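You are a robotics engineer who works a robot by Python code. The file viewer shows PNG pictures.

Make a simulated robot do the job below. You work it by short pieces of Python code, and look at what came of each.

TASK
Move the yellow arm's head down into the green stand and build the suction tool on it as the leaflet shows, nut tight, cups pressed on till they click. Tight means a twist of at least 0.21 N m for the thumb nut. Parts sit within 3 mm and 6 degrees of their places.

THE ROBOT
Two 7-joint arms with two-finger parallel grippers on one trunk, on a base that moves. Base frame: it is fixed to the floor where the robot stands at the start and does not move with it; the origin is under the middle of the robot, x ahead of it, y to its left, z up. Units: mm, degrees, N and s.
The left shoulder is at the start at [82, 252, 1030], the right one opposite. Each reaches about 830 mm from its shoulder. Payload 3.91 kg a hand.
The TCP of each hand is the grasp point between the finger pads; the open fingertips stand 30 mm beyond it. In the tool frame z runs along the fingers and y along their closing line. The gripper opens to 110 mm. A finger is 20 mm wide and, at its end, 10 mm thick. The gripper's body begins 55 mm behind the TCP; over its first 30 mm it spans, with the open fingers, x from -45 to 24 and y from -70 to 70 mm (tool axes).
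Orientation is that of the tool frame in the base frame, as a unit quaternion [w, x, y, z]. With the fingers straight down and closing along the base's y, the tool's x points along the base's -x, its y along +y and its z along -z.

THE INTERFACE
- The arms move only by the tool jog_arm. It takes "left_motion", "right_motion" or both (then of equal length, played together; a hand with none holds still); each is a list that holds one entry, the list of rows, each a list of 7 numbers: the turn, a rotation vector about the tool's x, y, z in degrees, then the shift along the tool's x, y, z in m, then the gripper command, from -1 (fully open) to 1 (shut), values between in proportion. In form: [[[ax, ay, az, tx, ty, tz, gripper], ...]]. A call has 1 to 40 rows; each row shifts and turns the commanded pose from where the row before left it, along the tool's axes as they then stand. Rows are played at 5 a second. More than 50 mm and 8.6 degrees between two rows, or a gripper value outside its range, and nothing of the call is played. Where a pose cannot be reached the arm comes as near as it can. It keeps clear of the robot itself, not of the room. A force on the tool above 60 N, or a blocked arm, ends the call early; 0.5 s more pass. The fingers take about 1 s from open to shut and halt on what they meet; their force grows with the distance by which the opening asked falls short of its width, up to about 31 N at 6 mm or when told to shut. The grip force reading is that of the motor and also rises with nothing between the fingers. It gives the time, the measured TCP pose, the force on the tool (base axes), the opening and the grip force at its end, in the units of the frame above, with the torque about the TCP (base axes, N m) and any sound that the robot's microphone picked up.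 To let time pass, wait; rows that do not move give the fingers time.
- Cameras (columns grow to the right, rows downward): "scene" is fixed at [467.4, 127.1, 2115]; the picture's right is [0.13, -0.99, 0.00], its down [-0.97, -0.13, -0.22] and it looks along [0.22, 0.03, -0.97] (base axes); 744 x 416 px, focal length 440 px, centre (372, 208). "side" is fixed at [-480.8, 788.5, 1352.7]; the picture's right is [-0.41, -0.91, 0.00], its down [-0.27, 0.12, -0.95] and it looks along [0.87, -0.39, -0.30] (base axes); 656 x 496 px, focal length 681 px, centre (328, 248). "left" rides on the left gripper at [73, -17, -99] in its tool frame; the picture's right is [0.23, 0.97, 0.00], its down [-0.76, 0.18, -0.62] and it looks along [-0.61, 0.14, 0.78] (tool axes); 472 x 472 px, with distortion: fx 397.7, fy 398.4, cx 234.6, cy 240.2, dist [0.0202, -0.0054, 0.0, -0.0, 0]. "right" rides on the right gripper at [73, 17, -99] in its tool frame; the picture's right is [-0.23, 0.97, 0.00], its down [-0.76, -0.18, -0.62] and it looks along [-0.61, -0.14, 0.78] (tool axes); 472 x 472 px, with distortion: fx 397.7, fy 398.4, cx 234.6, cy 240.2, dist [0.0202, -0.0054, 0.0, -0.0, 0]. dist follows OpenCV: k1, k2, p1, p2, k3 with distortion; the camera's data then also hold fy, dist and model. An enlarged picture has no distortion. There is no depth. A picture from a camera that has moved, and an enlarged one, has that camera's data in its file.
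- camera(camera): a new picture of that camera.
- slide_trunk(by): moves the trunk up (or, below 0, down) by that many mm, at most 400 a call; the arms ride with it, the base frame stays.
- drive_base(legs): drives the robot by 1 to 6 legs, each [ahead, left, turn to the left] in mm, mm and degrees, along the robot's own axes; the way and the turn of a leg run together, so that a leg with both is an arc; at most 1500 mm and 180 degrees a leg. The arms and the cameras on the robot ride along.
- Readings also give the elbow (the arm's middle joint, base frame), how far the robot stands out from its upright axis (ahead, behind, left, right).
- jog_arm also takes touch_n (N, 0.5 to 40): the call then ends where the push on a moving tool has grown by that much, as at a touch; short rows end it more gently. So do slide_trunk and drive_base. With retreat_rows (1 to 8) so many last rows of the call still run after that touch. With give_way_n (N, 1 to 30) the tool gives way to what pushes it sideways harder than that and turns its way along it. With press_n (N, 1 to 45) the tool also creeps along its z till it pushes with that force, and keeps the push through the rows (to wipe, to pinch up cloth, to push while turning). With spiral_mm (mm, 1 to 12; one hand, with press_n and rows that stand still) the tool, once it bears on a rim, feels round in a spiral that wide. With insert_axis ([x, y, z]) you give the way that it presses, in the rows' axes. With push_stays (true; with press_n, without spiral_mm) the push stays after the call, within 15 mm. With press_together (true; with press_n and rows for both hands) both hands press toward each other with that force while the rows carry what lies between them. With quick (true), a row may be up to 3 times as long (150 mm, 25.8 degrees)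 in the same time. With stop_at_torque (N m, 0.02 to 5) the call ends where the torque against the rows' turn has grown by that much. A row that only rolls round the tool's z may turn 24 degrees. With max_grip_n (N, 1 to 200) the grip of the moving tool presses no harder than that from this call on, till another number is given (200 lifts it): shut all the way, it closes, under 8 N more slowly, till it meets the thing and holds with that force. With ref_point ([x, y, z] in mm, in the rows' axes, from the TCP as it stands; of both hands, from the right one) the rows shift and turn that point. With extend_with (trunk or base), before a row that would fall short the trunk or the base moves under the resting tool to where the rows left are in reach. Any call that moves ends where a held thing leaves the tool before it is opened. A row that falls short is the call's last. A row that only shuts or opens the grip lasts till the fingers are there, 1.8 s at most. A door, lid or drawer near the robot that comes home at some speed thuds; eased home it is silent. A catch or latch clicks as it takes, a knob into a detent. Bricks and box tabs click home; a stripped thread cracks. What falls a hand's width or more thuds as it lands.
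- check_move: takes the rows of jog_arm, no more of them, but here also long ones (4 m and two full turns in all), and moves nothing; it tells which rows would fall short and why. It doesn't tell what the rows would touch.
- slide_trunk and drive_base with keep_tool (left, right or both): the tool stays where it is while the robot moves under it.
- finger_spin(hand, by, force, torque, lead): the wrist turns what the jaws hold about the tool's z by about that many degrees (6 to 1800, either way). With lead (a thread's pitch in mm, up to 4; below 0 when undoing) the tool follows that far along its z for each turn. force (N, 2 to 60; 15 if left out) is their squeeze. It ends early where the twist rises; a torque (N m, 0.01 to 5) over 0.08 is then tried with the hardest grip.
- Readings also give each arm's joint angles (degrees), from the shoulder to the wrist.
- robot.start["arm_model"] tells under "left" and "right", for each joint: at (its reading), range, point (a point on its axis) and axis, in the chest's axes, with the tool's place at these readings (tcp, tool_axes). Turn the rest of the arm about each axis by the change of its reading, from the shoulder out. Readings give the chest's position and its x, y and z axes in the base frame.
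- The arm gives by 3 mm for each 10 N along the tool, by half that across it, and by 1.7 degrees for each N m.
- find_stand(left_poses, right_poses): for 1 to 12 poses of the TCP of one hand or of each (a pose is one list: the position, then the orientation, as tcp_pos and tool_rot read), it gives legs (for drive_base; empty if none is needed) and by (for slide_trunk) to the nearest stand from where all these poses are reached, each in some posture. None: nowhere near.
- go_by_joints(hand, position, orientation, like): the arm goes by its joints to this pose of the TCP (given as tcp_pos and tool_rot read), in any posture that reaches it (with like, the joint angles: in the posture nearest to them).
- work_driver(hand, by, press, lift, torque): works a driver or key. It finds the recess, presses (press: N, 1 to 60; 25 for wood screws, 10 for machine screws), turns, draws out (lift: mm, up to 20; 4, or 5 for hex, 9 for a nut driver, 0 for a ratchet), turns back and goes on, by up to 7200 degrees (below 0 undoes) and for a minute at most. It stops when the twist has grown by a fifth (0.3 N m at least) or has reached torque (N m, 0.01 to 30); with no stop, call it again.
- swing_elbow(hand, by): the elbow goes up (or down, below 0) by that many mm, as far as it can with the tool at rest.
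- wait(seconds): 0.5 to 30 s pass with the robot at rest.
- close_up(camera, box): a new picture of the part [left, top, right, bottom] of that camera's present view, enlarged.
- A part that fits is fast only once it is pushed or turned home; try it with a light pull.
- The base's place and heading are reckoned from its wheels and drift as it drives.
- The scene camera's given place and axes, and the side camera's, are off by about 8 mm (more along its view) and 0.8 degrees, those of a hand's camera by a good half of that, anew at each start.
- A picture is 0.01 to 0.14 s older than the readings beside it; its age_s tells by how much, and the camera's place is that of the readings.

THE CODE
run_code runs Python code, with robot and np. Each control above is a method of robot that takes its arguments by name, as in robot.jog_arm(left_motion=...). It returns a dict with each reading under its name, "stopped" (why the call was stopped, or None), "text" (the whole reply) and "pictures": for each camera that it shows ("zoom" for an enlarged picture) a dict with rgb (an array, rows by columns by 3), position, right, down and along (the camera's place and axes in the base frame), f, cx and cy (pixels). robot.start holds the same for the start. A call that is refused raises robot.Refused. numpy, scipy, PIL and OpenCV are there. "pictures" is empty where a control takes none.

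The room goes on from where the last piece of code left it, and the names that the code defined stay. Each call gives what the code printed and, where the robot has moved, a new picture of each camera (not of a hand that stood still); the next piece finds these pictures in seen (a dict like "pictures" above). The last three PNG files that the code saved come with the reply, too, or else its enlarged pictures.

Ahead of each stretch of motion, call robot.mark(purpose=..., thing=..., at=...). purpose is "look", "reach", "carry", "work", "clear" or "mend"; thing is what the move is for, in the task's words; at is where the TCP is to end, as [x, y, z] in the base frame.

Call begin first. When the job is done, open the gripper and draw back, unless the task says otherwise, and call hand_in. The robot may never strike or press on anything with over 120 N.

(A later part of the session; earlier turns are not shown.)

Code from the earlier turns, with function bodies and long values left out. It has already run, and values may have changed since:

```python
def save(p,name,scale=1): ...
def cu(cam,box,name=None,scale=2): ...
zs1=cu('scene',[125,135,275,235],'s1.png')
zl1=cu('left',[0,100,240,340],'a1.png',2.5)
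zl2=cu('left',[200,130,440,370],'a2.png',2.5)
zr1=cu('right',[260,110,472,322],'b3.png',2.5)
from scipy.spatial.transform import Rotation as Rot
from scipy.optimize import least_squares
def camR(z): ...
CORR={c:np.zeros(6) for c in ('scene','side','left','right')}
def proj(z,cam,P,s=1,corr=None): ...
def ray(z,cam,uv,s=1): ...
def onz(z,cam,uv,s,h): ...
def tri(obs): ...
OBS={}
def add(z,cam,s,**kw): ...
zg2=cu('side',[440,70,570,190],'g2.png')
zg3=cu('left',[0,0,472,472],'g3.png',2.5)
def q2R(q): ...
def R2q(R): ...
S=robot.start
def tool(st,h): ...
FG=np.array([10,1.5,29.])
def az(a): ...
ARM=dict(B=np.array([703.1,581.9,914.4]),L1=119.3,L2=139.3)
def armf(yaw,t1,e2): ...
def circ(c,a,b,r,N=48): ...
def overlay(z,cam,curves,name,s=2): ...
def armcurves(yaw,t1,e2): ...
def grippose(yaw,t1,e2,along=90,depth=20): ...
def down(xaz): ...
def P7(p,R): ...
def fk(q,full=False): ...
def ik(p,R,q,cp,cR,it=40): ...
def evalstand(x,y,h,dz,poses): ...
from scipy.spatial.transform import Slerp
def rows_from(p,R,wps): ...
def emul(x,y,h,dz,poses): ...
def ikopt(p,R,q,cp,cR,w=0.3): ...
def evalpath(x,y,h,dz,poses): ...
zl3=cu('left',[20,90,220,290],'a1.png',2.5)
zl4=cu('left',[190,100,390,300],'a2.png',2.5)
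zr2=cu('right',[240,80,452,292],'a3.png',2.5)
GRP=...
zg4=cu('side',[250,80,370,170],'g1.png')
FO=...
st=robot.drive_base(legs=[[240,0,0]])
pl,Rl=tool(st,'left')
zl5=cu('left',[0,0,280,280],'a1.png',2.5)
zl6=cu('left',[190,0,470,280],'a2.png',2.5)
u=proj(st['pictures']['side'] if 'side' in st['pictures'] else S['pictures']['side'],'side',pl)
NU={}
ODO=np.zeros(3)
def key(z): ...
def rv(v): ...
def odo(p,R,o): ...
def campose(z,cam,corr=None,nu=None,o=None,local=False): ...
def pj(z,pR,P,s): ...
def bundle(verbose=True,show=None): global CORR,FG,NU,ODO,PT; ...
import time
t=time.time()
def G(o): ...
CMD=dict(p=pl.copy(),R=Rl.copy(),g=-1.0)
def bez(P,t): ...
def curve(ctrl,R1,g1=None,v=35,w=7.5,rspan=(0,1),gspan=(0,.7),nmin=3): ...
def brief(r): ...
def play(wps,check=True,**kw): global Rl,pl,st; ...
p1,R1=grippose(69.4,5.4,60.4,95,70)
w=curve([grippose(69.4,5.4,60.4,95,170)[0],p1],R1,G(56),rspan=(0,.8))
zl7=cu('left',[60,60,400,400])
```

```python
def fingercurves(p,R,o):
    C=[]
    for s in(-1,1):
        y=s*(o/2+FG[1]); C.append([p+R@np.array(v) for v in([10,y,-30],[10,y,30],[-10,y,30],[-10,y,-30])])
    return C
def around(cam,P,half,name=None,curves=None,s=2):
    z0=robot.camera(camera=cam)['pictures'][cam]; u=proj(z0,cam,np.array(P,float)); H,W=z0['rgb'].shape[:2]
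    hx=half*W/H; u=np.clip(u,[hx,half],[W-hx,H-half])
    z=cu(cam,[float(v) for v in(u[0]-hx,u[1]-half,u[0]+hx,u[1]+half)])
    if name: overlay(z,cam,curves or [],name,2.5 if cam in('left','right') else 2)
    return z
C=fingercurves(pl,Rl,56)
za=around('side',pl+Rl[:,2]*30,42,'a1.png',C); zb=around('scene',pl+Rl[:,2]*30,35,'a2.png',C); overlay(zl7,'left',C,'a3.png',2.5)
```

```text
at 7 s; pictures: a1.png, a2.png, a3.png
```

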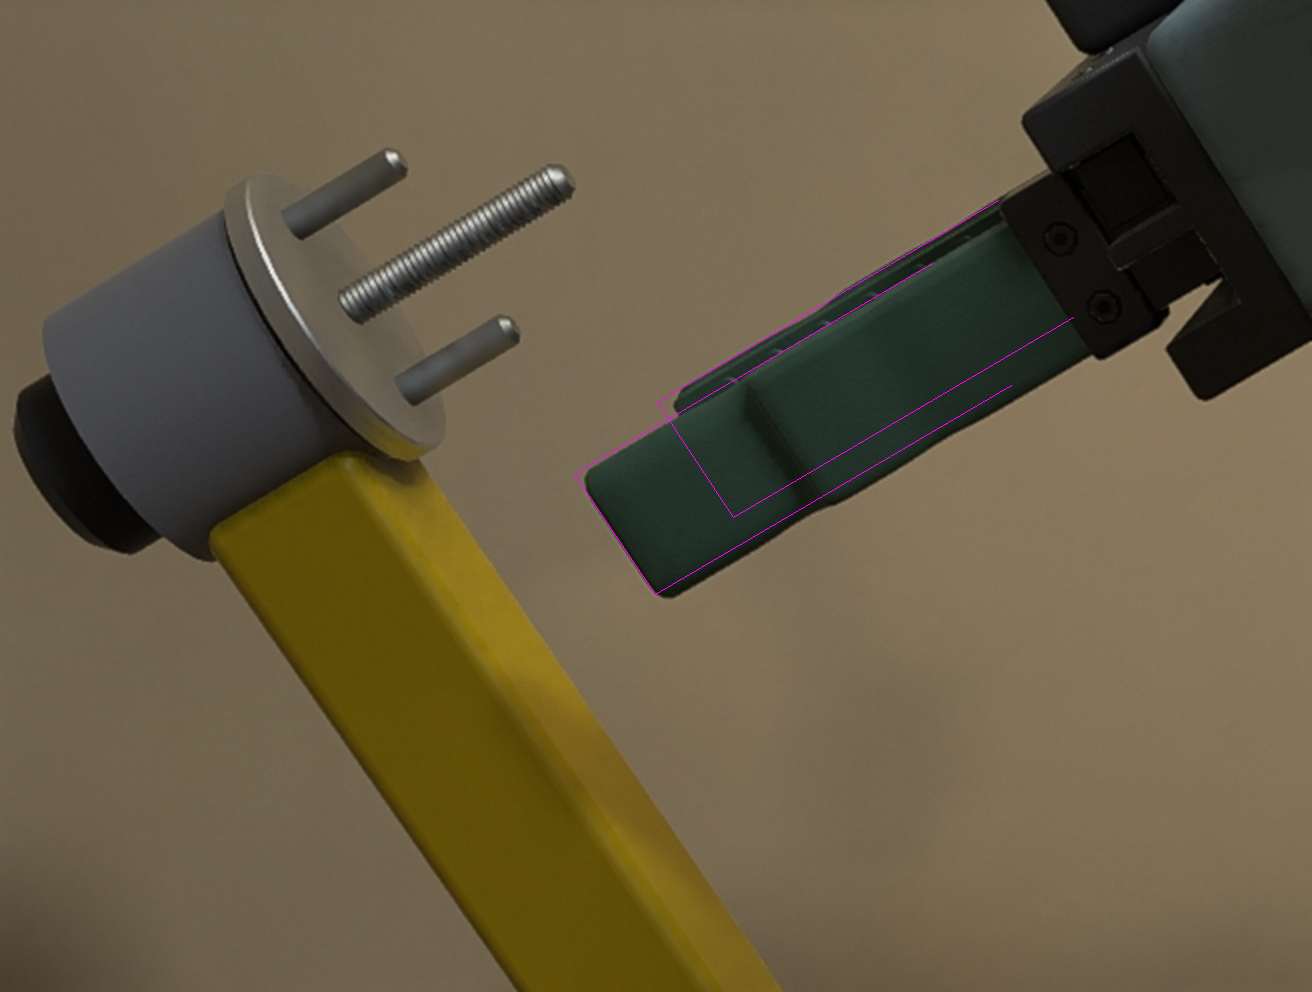

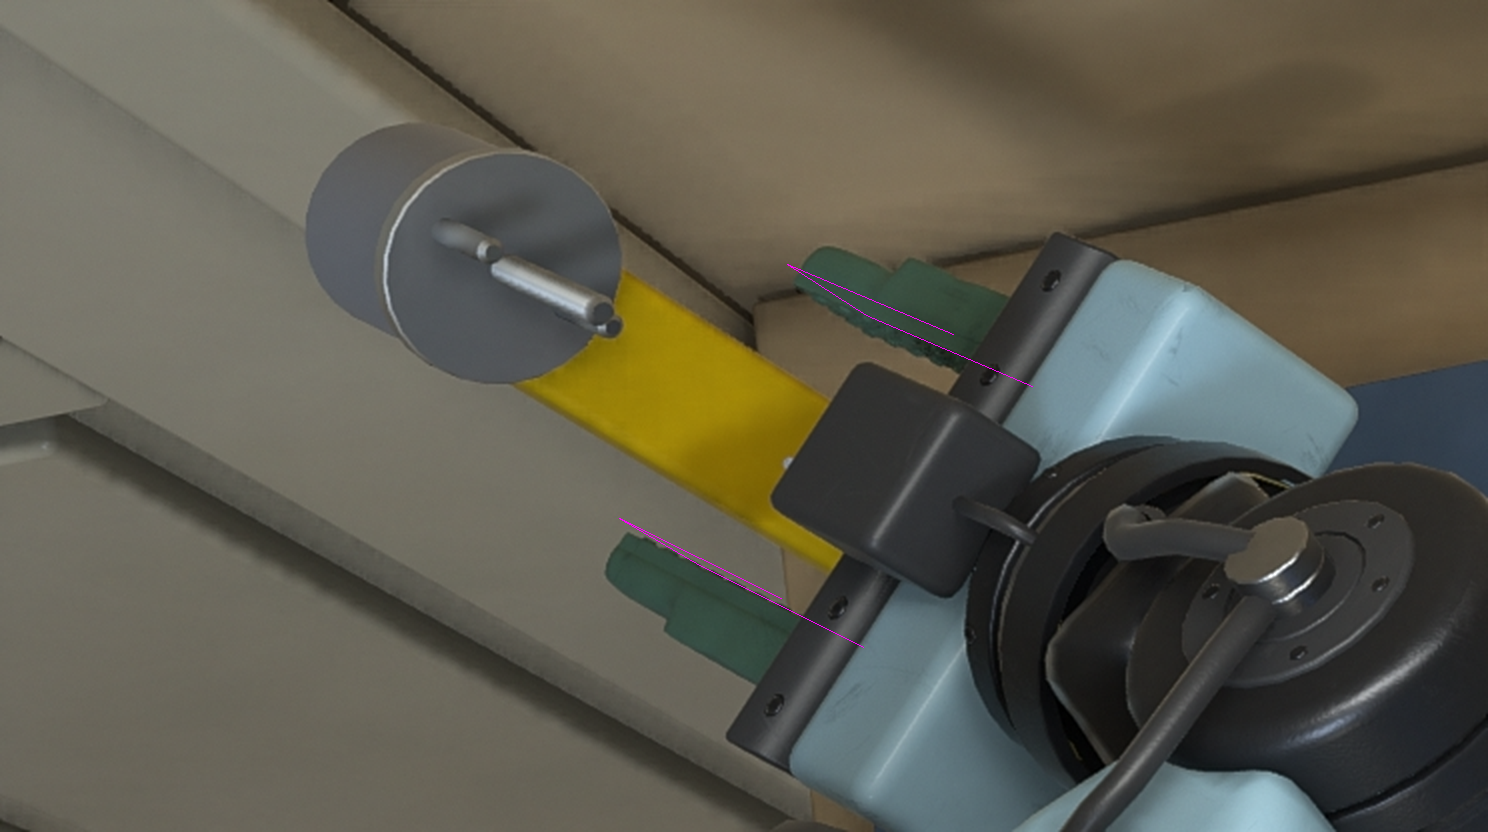

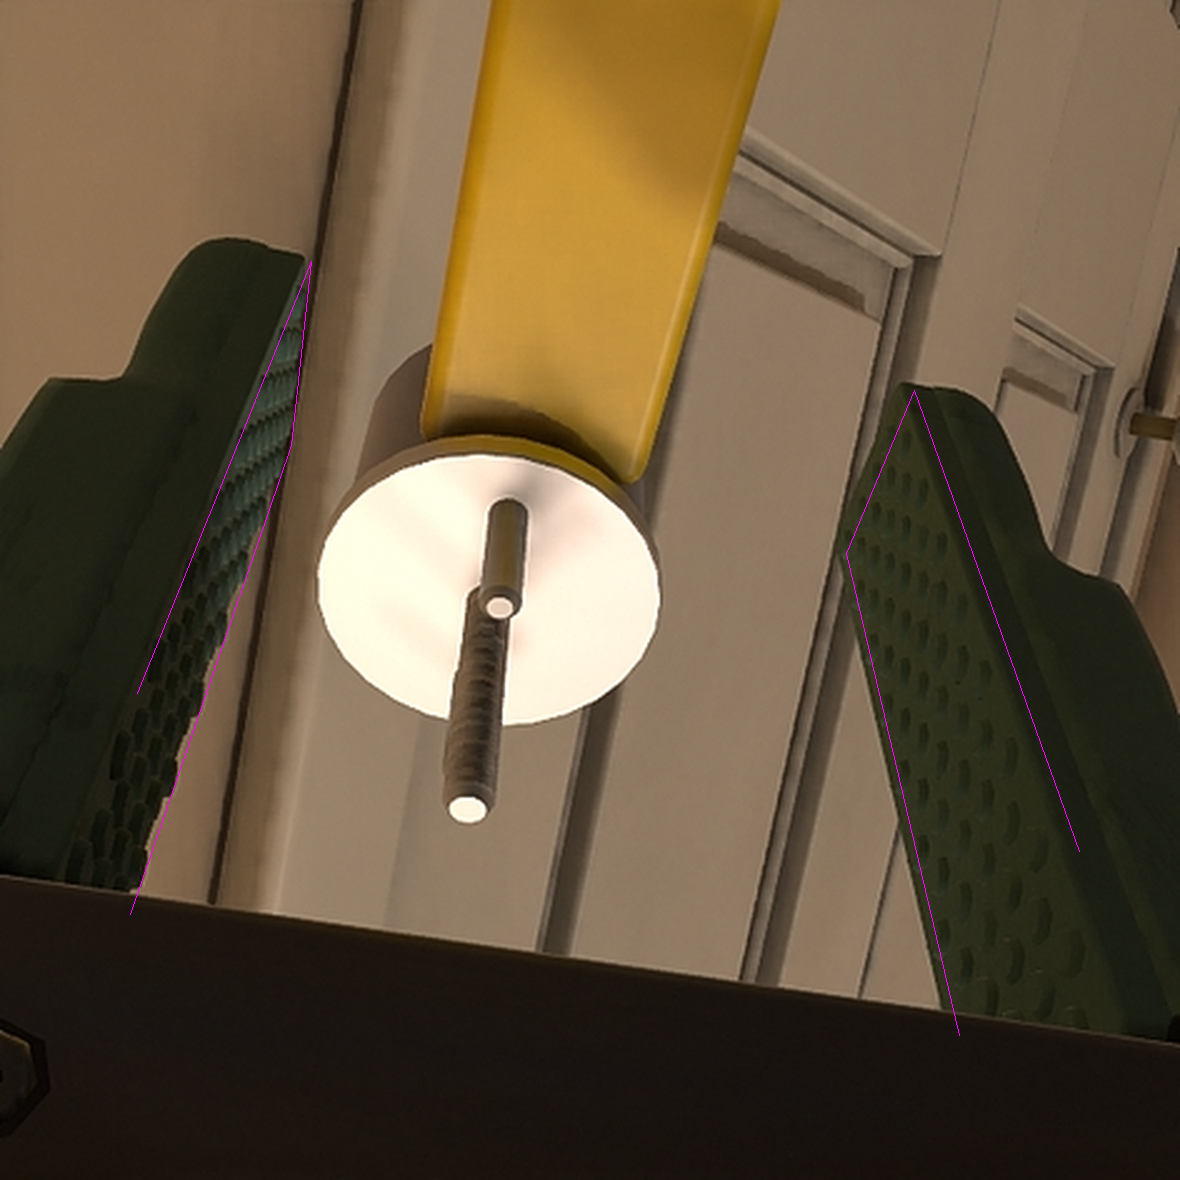

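```python
p0_,R0_=tool(S,'left'); z0_=S['pictures']['left']
MR=R0_.T@camR(z0_); MP=R0_.T@(z0_['position']-p0_); print(MP,MR)
def toolof(z):
    R=camR(z)@MR.T; return np.array(z['position'])-R@MP,R
def now():
    return toolof(robot.camera(camera='left')['pictures']['left'])
for z in (st['pictures'].get('left'),zl7,seen['left']):
    if z is not None: print(toolof(z)[0],np.degrees(Rot.from_matrix(toolof(z)[1]@R1.T).as_rotvec()))
print(now()[0],p1,pl)
print(toolof(zl1)[0],toolof(zl3)[0],toolof(zl5)[0])
print(robot.camera(camera='left')['text'])
```

```text
[ 72.83 -16.05 -99.87] [[ 0.22 -0.76 -0.61]
 [ 0.97  0.18  0.14]
 [-0.   -0.62  0.78]]
[ 701.01  578.52 1149.64] [-0.33 -0.08  0.07]
[ 701.01  578.52 1149.64] [-0.33 -0.08  0.07]
[ 701.01  578.52 1149.64] [ 701.12  578.14 1149.75] [ 699.7  577.5 1150.5]
[ 396.9  411.2 1120.8] [ 397.71  412.22 1217.55] [ 640.98  412.14 1217.89]
taken
at 7 s; pictures: none, as the robot has not moved
```

```python
p3,R3=toolof(zl3); FO=[f if f[0] is not zg4 else (f[0],f[1],f[2],p3,R3)+f[5:] for f in FO]
pl,Rl=now()
FO+=[(zl7,'left',2.5,pl,Rl,56,1,-1,(305,255)),(zl7,'left',2.5,pl,Rl,56,1,1,(903,381)),(zl7,'left',2.5,pl,Rl,56,-1,1,(836,545)),
     (zb,'scene',2,pl,Rl,56,-1,1,(627,531)),(zb,'scene',2,pl,Rl,56,-1,-1,(793,279)),(za,'side',2,pl,Rl,56,-1,-1,(668,400))]
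for k in('studtip','studbase','pin1tip','pin2tip'): OBS.pop(k)
add(zl7,'left',2.5,studtip=(467.5,809.5),pin2tip=(499,607.5),studbase=(489.5,597))
add(zb,'scene',2,studtip=(602,312),pin2tip=(613.5,327),pin1tip=(492,253),studbase=(503.5,268))
add(za,'side',2,studtip=(570,176.5),pin2tip=(515,327),pin1tip=(402,159.5),studbase=(351,307))
bundle()
```

```text
cost 34.993667385535744 338 FG [ 9.73  0.91 28.86] odo [-1.36 -0.28 -0.07] [-0.47  0.3  -0.   -0.02  0.46 -0.27  0.08 -0.08 -0.28 -0.38  0.28  0.46 -0.49 -0.06 -0.01 -0.08  0.19 -0.05 -0.42  0.19 -0.19  0.1  -0.09  0.23 -0.09  0.22
 -0.59 -0.   -0.01 -1.07 -0.35 -0.43 -0.58  0.05  0.29  0.1 ]
scene [ 7.08  5.54 -8.84 -0.03  0.54  0.21]
side [ 4.3  -3.06 -3.21 -0.31 -0.05 -0.55]
left [ 0.76 -0.34 10.29  0.12 -0.03  0.1 ]
right [ 0.62  0.73  1.55 -0.02  0.04 -0.08]
[ 324.1  395.2 1220.7] [ 0.16 -0.17  0.42  0.07  0.03 -0.05]
[ 325.3  396.  1317.7] [-0.02 -0.06  0.02  0.06 -0.07  0.02]
[ 354.    82.6 1264.7] [ 0.08  0.11  0.3  -0.01 -0.03  0.  ]
[ 356.9   82.5 1362.3] [-0.02 -0.14 -0.23  0.01  0.03 -0.01]
[ 568.5  396.  1318. ] [ 0.16  0.9  -0.09 -0.14  0.04  0.09]
[ 673.   457.8 1136.3] [ 0.36  0.12  0.1  -0.05  0.02  0.  ]
nut [591.92 492.06 827.65] [0.4, 0.7, 0.8, 0.0]
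cupL [515.73 538.4  835.39] [0.4, 0.6, 0.2, 0.4]
cupR [761.88 208.39 835.39] [0.8, 0.6, 0.2, 0.7, 0.2, 0.5, 0.5]
pC [627.08 379.96 822.48] [0.2, 0.3, 0.2, 0.3]
pL [626.66 394.02 822.48] [0.5, 0.5, 0.3, 0.2]
pR [627.58 365.95 822.53] [0.3, 0.2, 0.2, 0.0]
bC [667.68 296.88 826.73] [0.3, 0.1, 0.3, 0.3, 0.3]
bL [660.32 308.77 826.77] [0.4, 0.1, 0.3, 0.1]
bR [674.99 284.9  826.71] [0.3, 0.4, 0.4, 0.2, 0.3]
nL [648.37 328.49 836.37] [0.2, 0.5, 0.4, 0.3]
nR [686.95 265.33 836.33] [0.4, 0.1, 0.2, 0.2, 0.2]
lFL [722.91 395.75 821.64] [0.2, 0.6, 0.6, 0.6, 0.5]
lNR [734.48 325.5  821.7 ] [1.2, 0.6, 0.3, 0.8, 0.5]
stand [777.14 377.89 980.93] [1.5, 0.8, 0.6]
matNR [618.59 107.38 810.49] [0.6, 0.7, 0.5]
foot [777.03 377.88 826.14] [1.3, 0.4, 1.6]
matFL [777.75 735.55 810.48] [0.3, 1.2, 0.1]
sh [676.05 593.08 911.68] [3.0, 8.9, 2.2]
yFL [730.53 634.97 852.67] [1.2, 0.8]
yNL [651.91 607.56 852.73] [2.4, 2.3, 0.7, 2.0, 1.0]
yNR [680.08 529.4  852.69] [2.0, 2.6, 2.0, 1.4, 3.7]
el [ 680.61  603.53 1030.96] [0.5, 0.7]
matNL [439.55 615.76 810.52] [0.3, 0.2]
matFR [958.26 226.58 810.57] [0.4, 0.9, 0.3]
yFR [757.99 556.36 852.69] [1.8, 2.3]
studtip [ 716.85  611.7  1181.11] [0.2, 0.8, 0.6]
pin2tip [ 720.25  620.46 1159.36] [1.3, 0.8, 1.5]
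studbase [ 728.47  642.47 1161.89] [1.9, 1.2, 1.8]
pin1tip [ 725.05  633.84 1183.49] [0.4, 0.3]
at 7 s; pictures: none, as the robot has not moved
```

```python
ARM.update(B=np.array([705.1,582.2,911.6]),L1=120,L2=140)
def play(wps,check=True,**kw):
    global st,pl,Rl
    rows=rows_from(CMD['p'],CMD['R'],wps)
    if check:
        c=robot.check_move(left_motion=[rows])['text']
        if 'every row' not in c: raise Exception(c)
    st=robot.jog_arm(left_motion=[rows],**kw); brief(st); pl,Rl=now()
    p,R,g=wps[-1]; print('  settled',pl,'err',pl-p,np.degrees(Rot.from_matrix(Rl@R.T).as_rotvec()),'read err',np.array(st['left_tcp_pos'])-p)
    CMD.update(p=pl.copy(),R=Rl.copy(),g=g); return st
CMD.update(p=pl.copy(),R=Rl.copy())
p2,R2=grippose(69.0,5.4,59.9,95,15)
robot.mark(purpose='reach',thing="yellow arm",at=p2.tolist())
w=curve([grippose(69.0,5.4,59.9,95,50)[0],p2],R2,G(44),v=18)+[(p2,R2,1.0)]
play(w)
zl8=cu('left',[60,60,400,400]); overlay(zl8,'left',armcurves(69.0,5.4,59.9),'a1.png',2.5)
```

```text
t 9.6 stopped None p [720.6, 624.5, 1120.3] F [-2.5, 0.9, -0.3] T [-0.02, 0.03, -0.15] open 29.8 gf 30.5 q [17.5, 122.9, 0.8, 108.7, 56.2, -77.1, 104.5]
  | left joints allow a turn about the tool's z of: [290.0, -80.0]
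  settled [ 721.88  624.48 1118.81] err [ 0.31 -0.63 -1.97] [ 0.29  0.04 -0.33] read err [-0.97 -0.61 -0.48]
at 10 s; pictures: scene, left, side, a1.png
```

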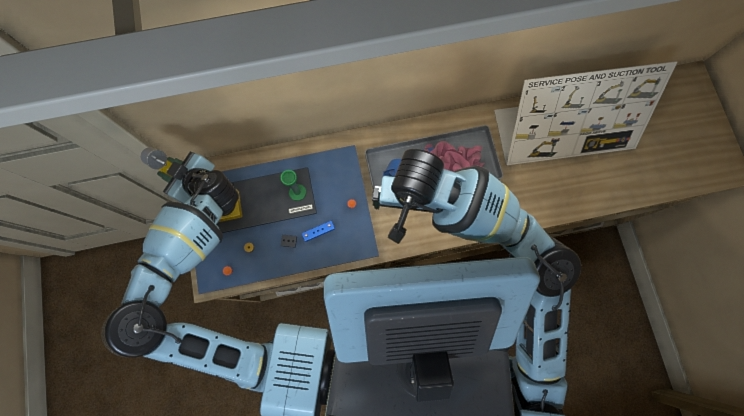

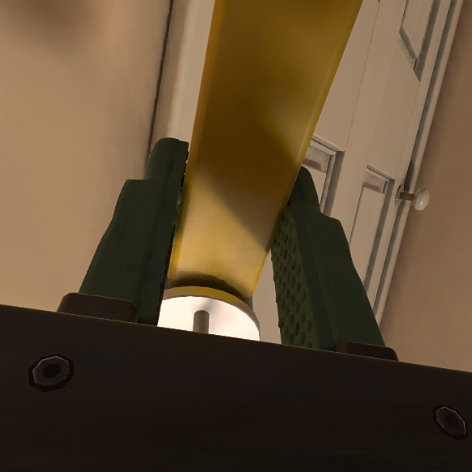

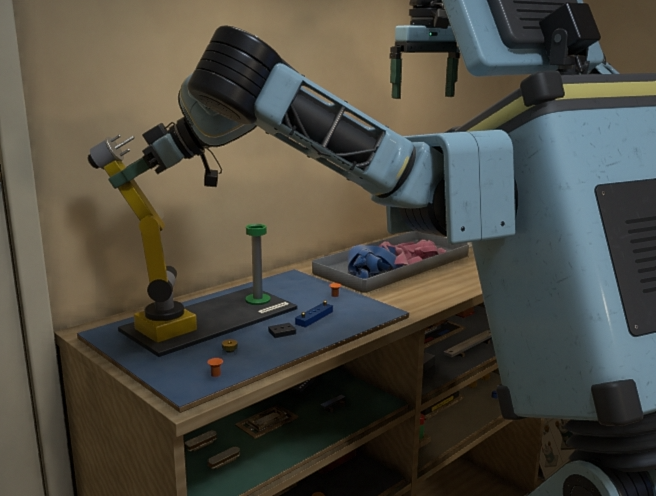

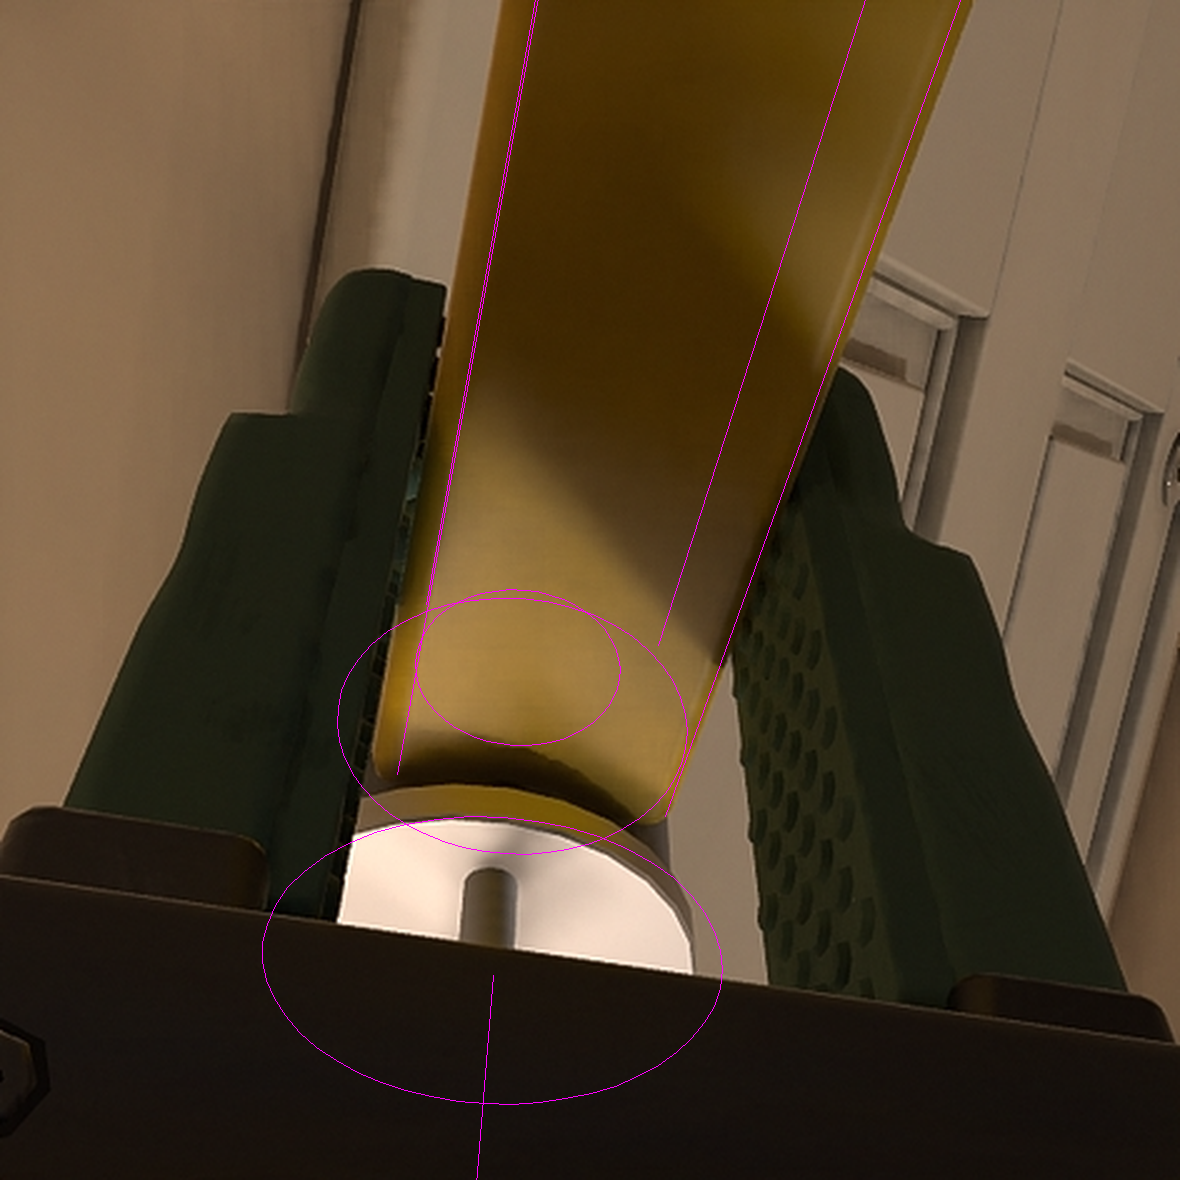

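```python
MP=np.array([73.1,-16.9,-98.7]); a_=np.radians(13);b_=np.radians(38.56)
rt=np.array([np.sin(a_),np.cos(a_),0]); al=np.array([-np.cos(a_)*np.sin(b_),np.sin(a_)*np.sin(b_),np.cos(b_)]); MR=np.stack([rt,np.cross(al,rt),al],1)
LOG=[]
def play(wps,check=True,**kw):
    global st,pl,Rl
    rows=rows_from(CMD['p'],CMD['R'],wps)
    if check:
        c=robot.check_move(left_motion=[rows])['text']
        if 'every row' not in c: raise Exception(c)
    st=robot.jog_arm(left_motion=[rows],**kw); brief(st); pa,Ra=now(); pb,Rb=tool(st,'left')
    pl=(pa+pb)/2; Rl=Rot.from_matrix([Ra,Rb]).mean().as_matrix()
    p,R,g=wps[-1]; LOG.append((p,R,pa,Ra,pb,Rb))
    e=lambda A:np.degrees(Rot.from_matrix(A@R.T).as_rotvec())
    print('  pose',pl,'cam err',pa-p,e(Ra),'read err',pb-p,e(Rb)); print('  tool F',Rl.T@np.array(st['left_contact_force']),'T',Rl.T@np.array(st['left_ft_torque']))
    if st['stopped'] or 'press_n' in kw or 'give_way_n' in kw: CMD.update(p=pl.copy(),R=Rl.copy(),g=g)
    else: CMD.update(p=np.array(p,float),R=R.copy(),g=g)
    return st
CMD.update(p=p2.copy(),R=R2.copy())
def aw(y,t,e): return grippose(y,t,e,95,15)+(1.0,)
robot.mark(purpose='work',thing="yellow arm",at=aw(-70.6,5.4,59.9)[0].tolist())
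play([aw(a,5.4,59.9) for a in (67,63,57,51,45,39,34,31)],touch_n=20)
za=cu('side',[70,120,330,370]); overlay(za,'side',armcurves(31,5.4,59.9),'a1.png')
```

```text
t 11.6 stopped None p [742.5, 608.6, 1119.0] F [-3.5, 4.4, -1.2] T [-0.29, -0.07, -0.03] open 29.8 gf 31.3 q [43.0, 116.4, -20.1, 112.2, 54.1, -43.6, 74.6]
  | left joints allow a turn about the tool's z of: [300.0, -110.0]
  pose [ 743.3   608.66 1119.88] cam err [-0.4   2.84 -0.02] [0.   0.06 0.1 ] read err [-1.99  2.73 -1.78] [0.12 0.05 0.13]
  tool F [ 1.41  5.57 -0.02] T [ 0.17  0.09 -0.23]
at 12 s; pictures: scene, left, side, a1.png
```

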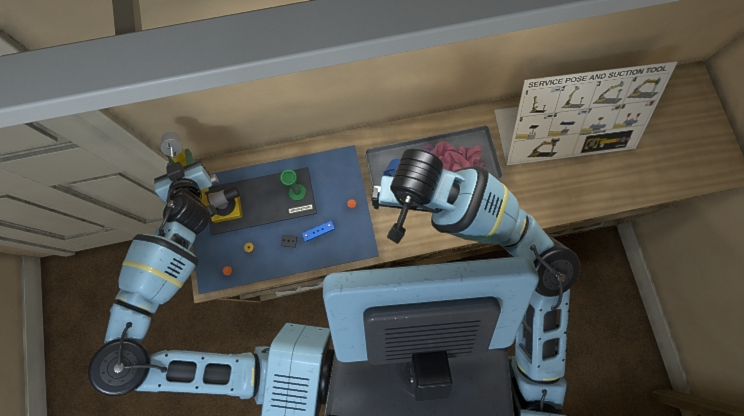

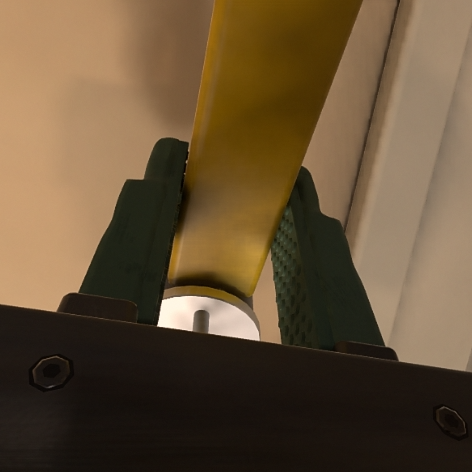

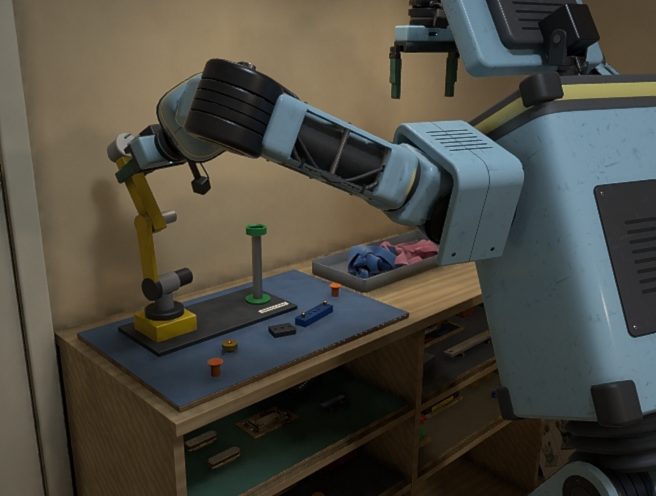

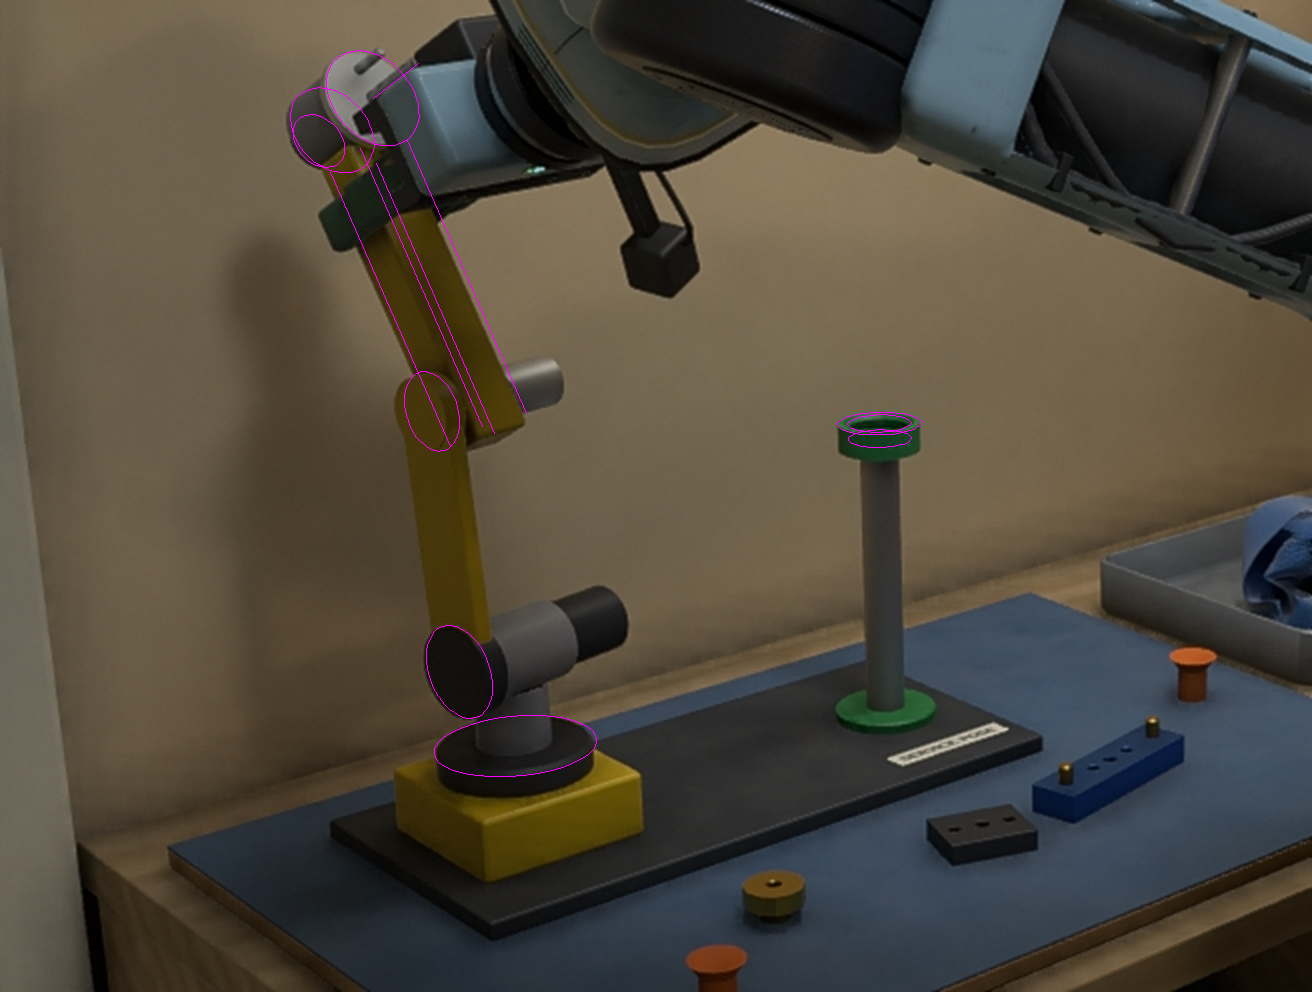

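```python
play([aw(a,5.4,59.9) for a in [29,25]+list(np.arange(19,-63,-6))+[-65,-69,-70.6]],touch_n=20)
za=cu('side',[70,120,330,370]); overlay(za,'side',armcurves(-70.6,5.4,59.9),'a1.png')
```

```text
t 15.8 stopped None p [723.0, 540.6, 1120.8] F [4.0, 5.8, -0.1] T [0.28, 0.19, -0.01] open 29.5 gf 30.9 q [89.5, 75.6, -31.3, 64.1, 130.1, -102.4, -69.2]
  | left joints allow a turn about the tool's z of: [110.0, -240.0]
  pose [ 722.81  540.73 1120.5 ] cam err [ 2.26  2.01 -0.58] [0.79 0.24 0.05] read err [2.63 1.75 0.02] [0.94 0.15 0.14]
  tool F [ 2.22  5.71 -3.49] T [ 0.05  0.33 -0.07]
at 16 s; pictures: scene, left, side, a1.png
```

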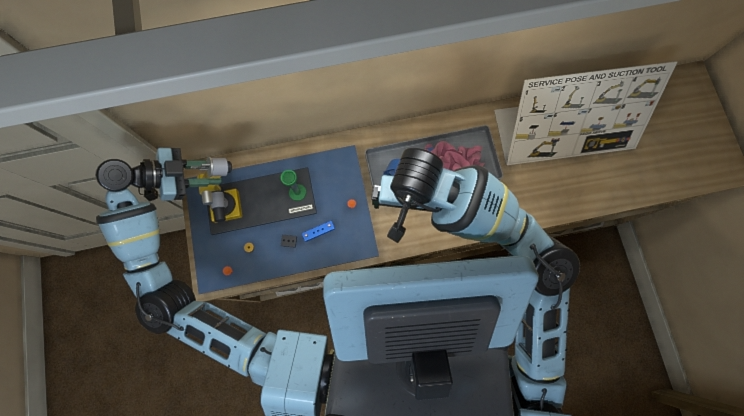

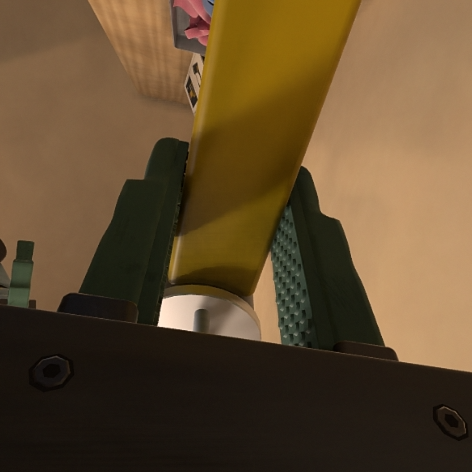

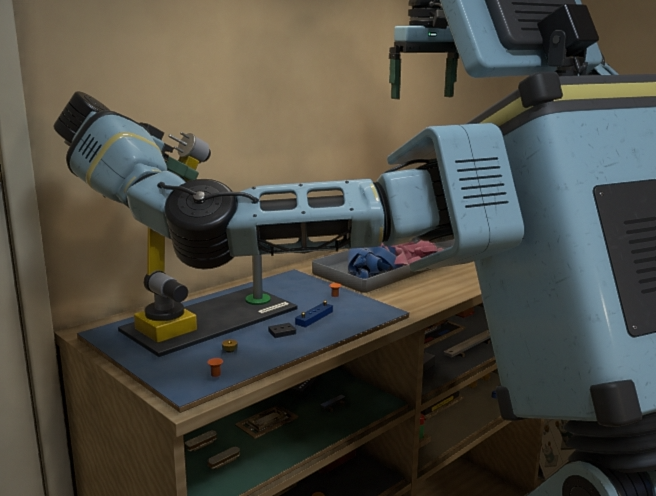

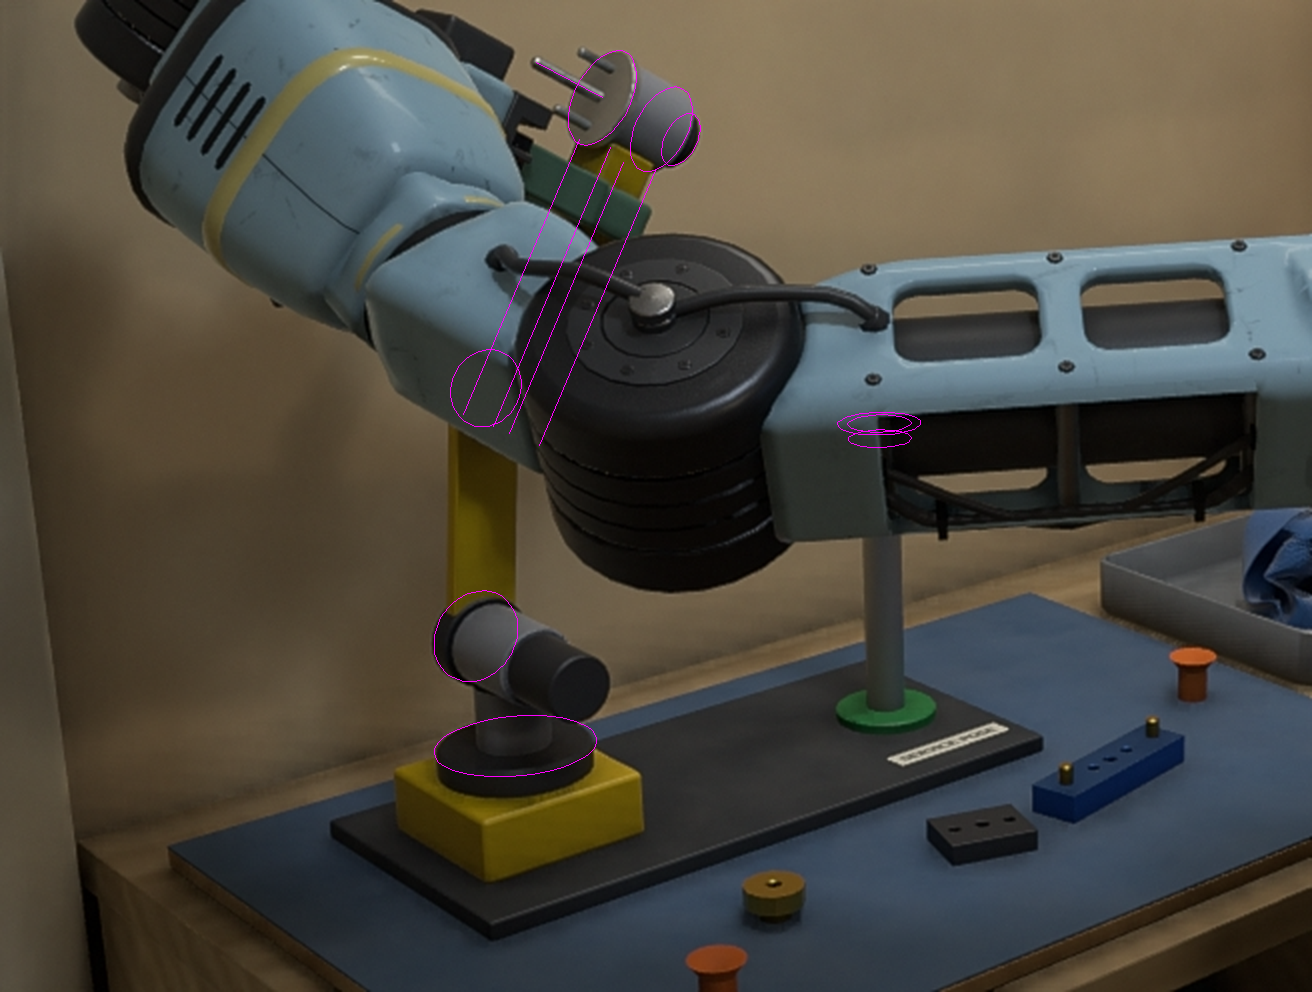

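```python
robot.mark(purpose='work',thing="yellow arm",at=aw(-70.6,39.7,25.6)[0].tolist())
play([aw(-70.6,5.4+d,59.9-d) for d in [1,3,6,9,12,15,18,21,24,27,30,32.5,34.3]],touch_n=28)
C=armcurves(-70.6,39.7,25.6)
za=around('side',PT['stand']+[0,30,50],62,'a1.png',C); zb=around('scene',PT['stand']+[0,30,50],40,'a2.png',C)
```

```text
t 21.3 stopped None p [757.0, 437.4, 1058.5] F [0.9, 4.1, 0.8] T [0.43, 0.08, -0.17] open 29.8 gf 30.6 q [97.4, 67.3, -43.4, 87.4, 100.9, -101.9, -49.8]
  | left joints allow a turn about the tool's z of: [120.0, -220.0]
  pose [ 757.24  437.47 1059.36] cam err [0.62 2.34 1.72] [ 0.82  0.08 -0.55] read err [ 0.13  2.2  -0.  ] [ 0.86 -0.   -0.59]
  tool F [ 2.93  2.18 -2.22] T [0.01 0.43 0.18]
at 21 s; pictures: scene, left, side, a1.png, a2.png
```

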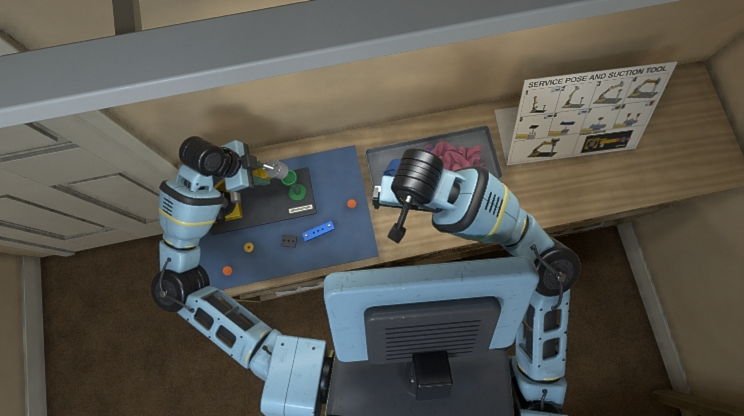

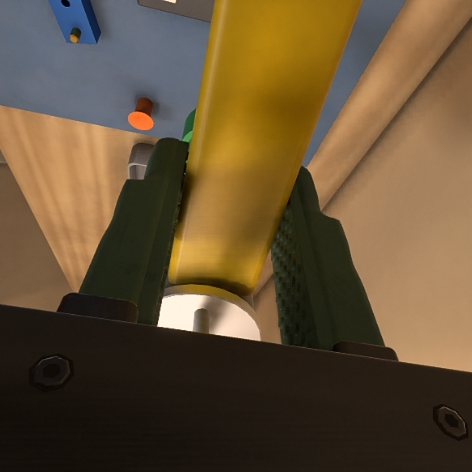

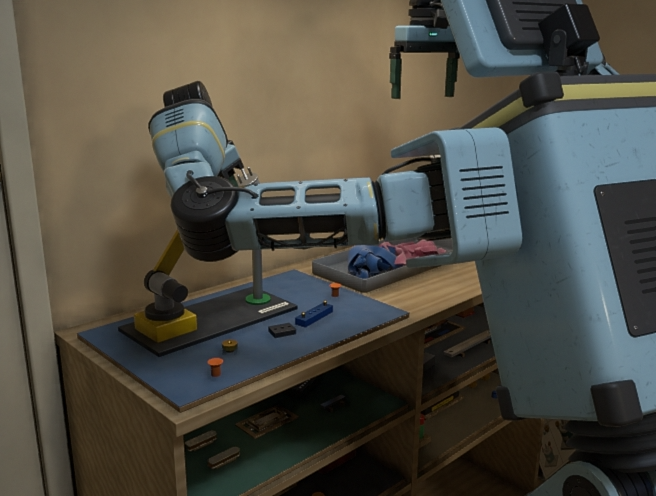

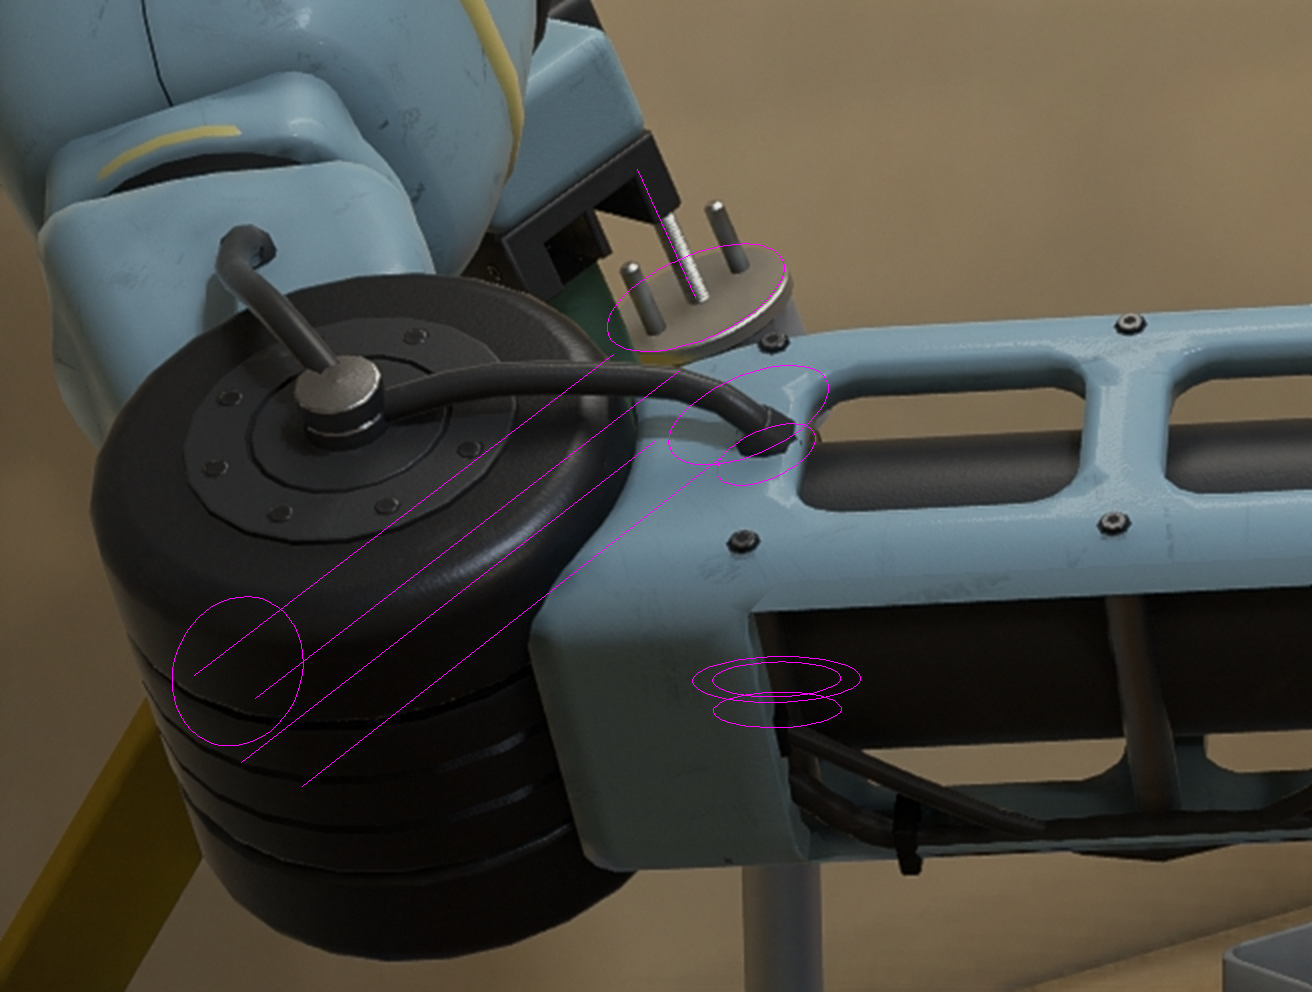

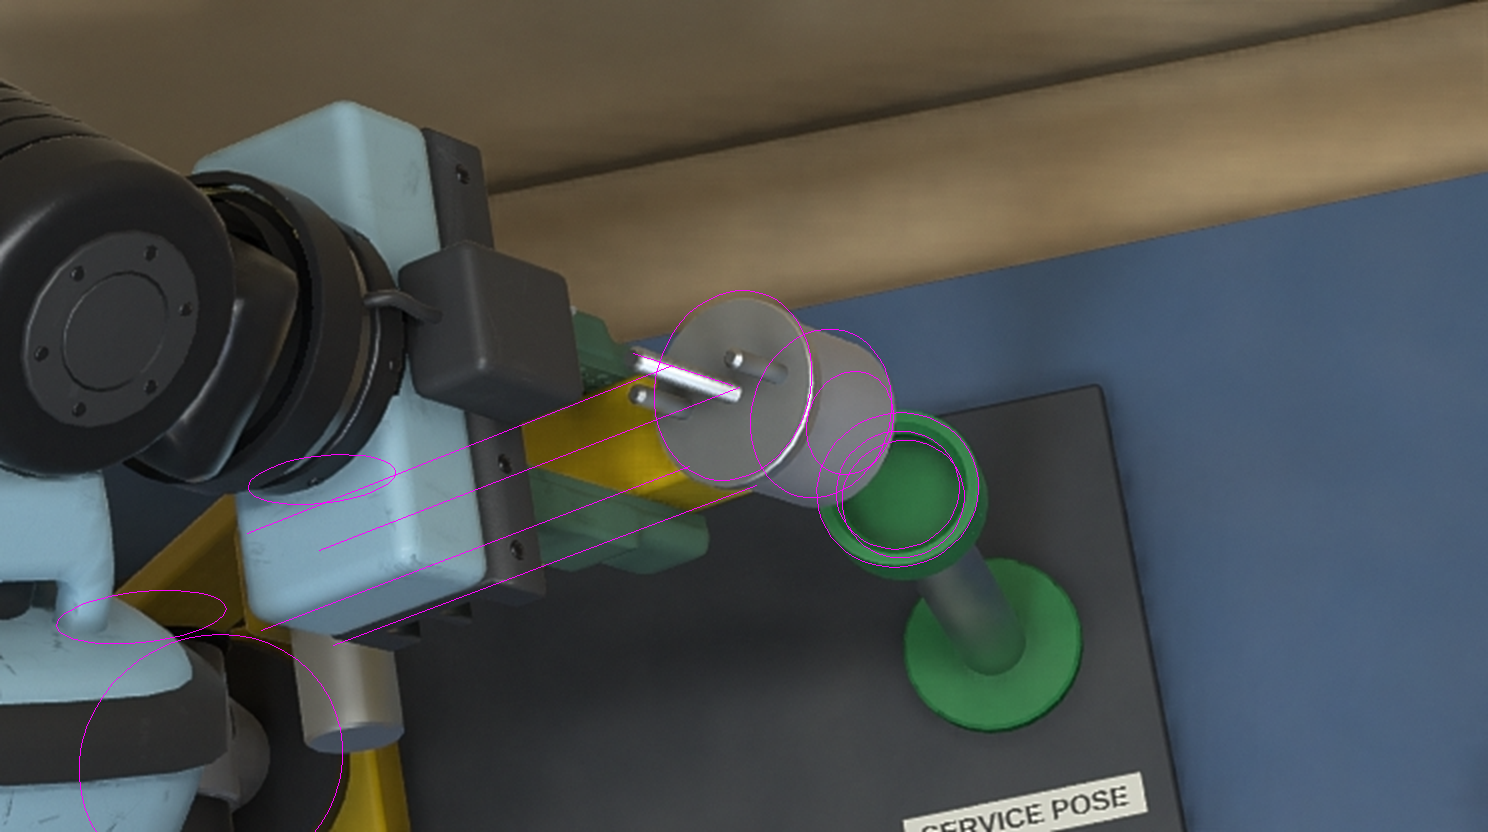

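```python
robot.mark(purpose='work',thing="yellow arm's head",at=aw(-70.6,39.7,0)[0].tolist())
play([aw(-70.5,39.7,e) for e in [24.5,22,19,16,13,10,7,5,3.5]],touch_n=20)
C=armcurves(-70.6,39.7,3.5)
za=around('side',PT['stand']+[0,30,50],62,'a1.png',C); zb=around('scene',PT['stand']+[0,20,30],35,'a2.png',C)
```

```text
t 23.6 stopped None p [762.5, 419.2, 1023.8] F [3.5, -2.7, 1.5] T [0.0, -0.05, -0.28] open 29.7 gf 31.1 q [105.5, 62.1, -58.4, 91.7, 86.9, -108.4, -43.5]
  | left joints allow a turn about the tool's z of: [130.0, -210.0]
  pose [ 762.61  420.22 1023.09] cam err [ 0.69 -0.19 -2.32] [ 0.26 -0.07 -0.65] read err [ 0.47 -2.22 -0.9 ] [ 0.22 -0.04 -0.69]
  tool F [-3.76  2.44 -1.28] T [-0.03 -0.02  0.28]
at 24 s; pictures: scene, left, side, a1.png, a2.png
```

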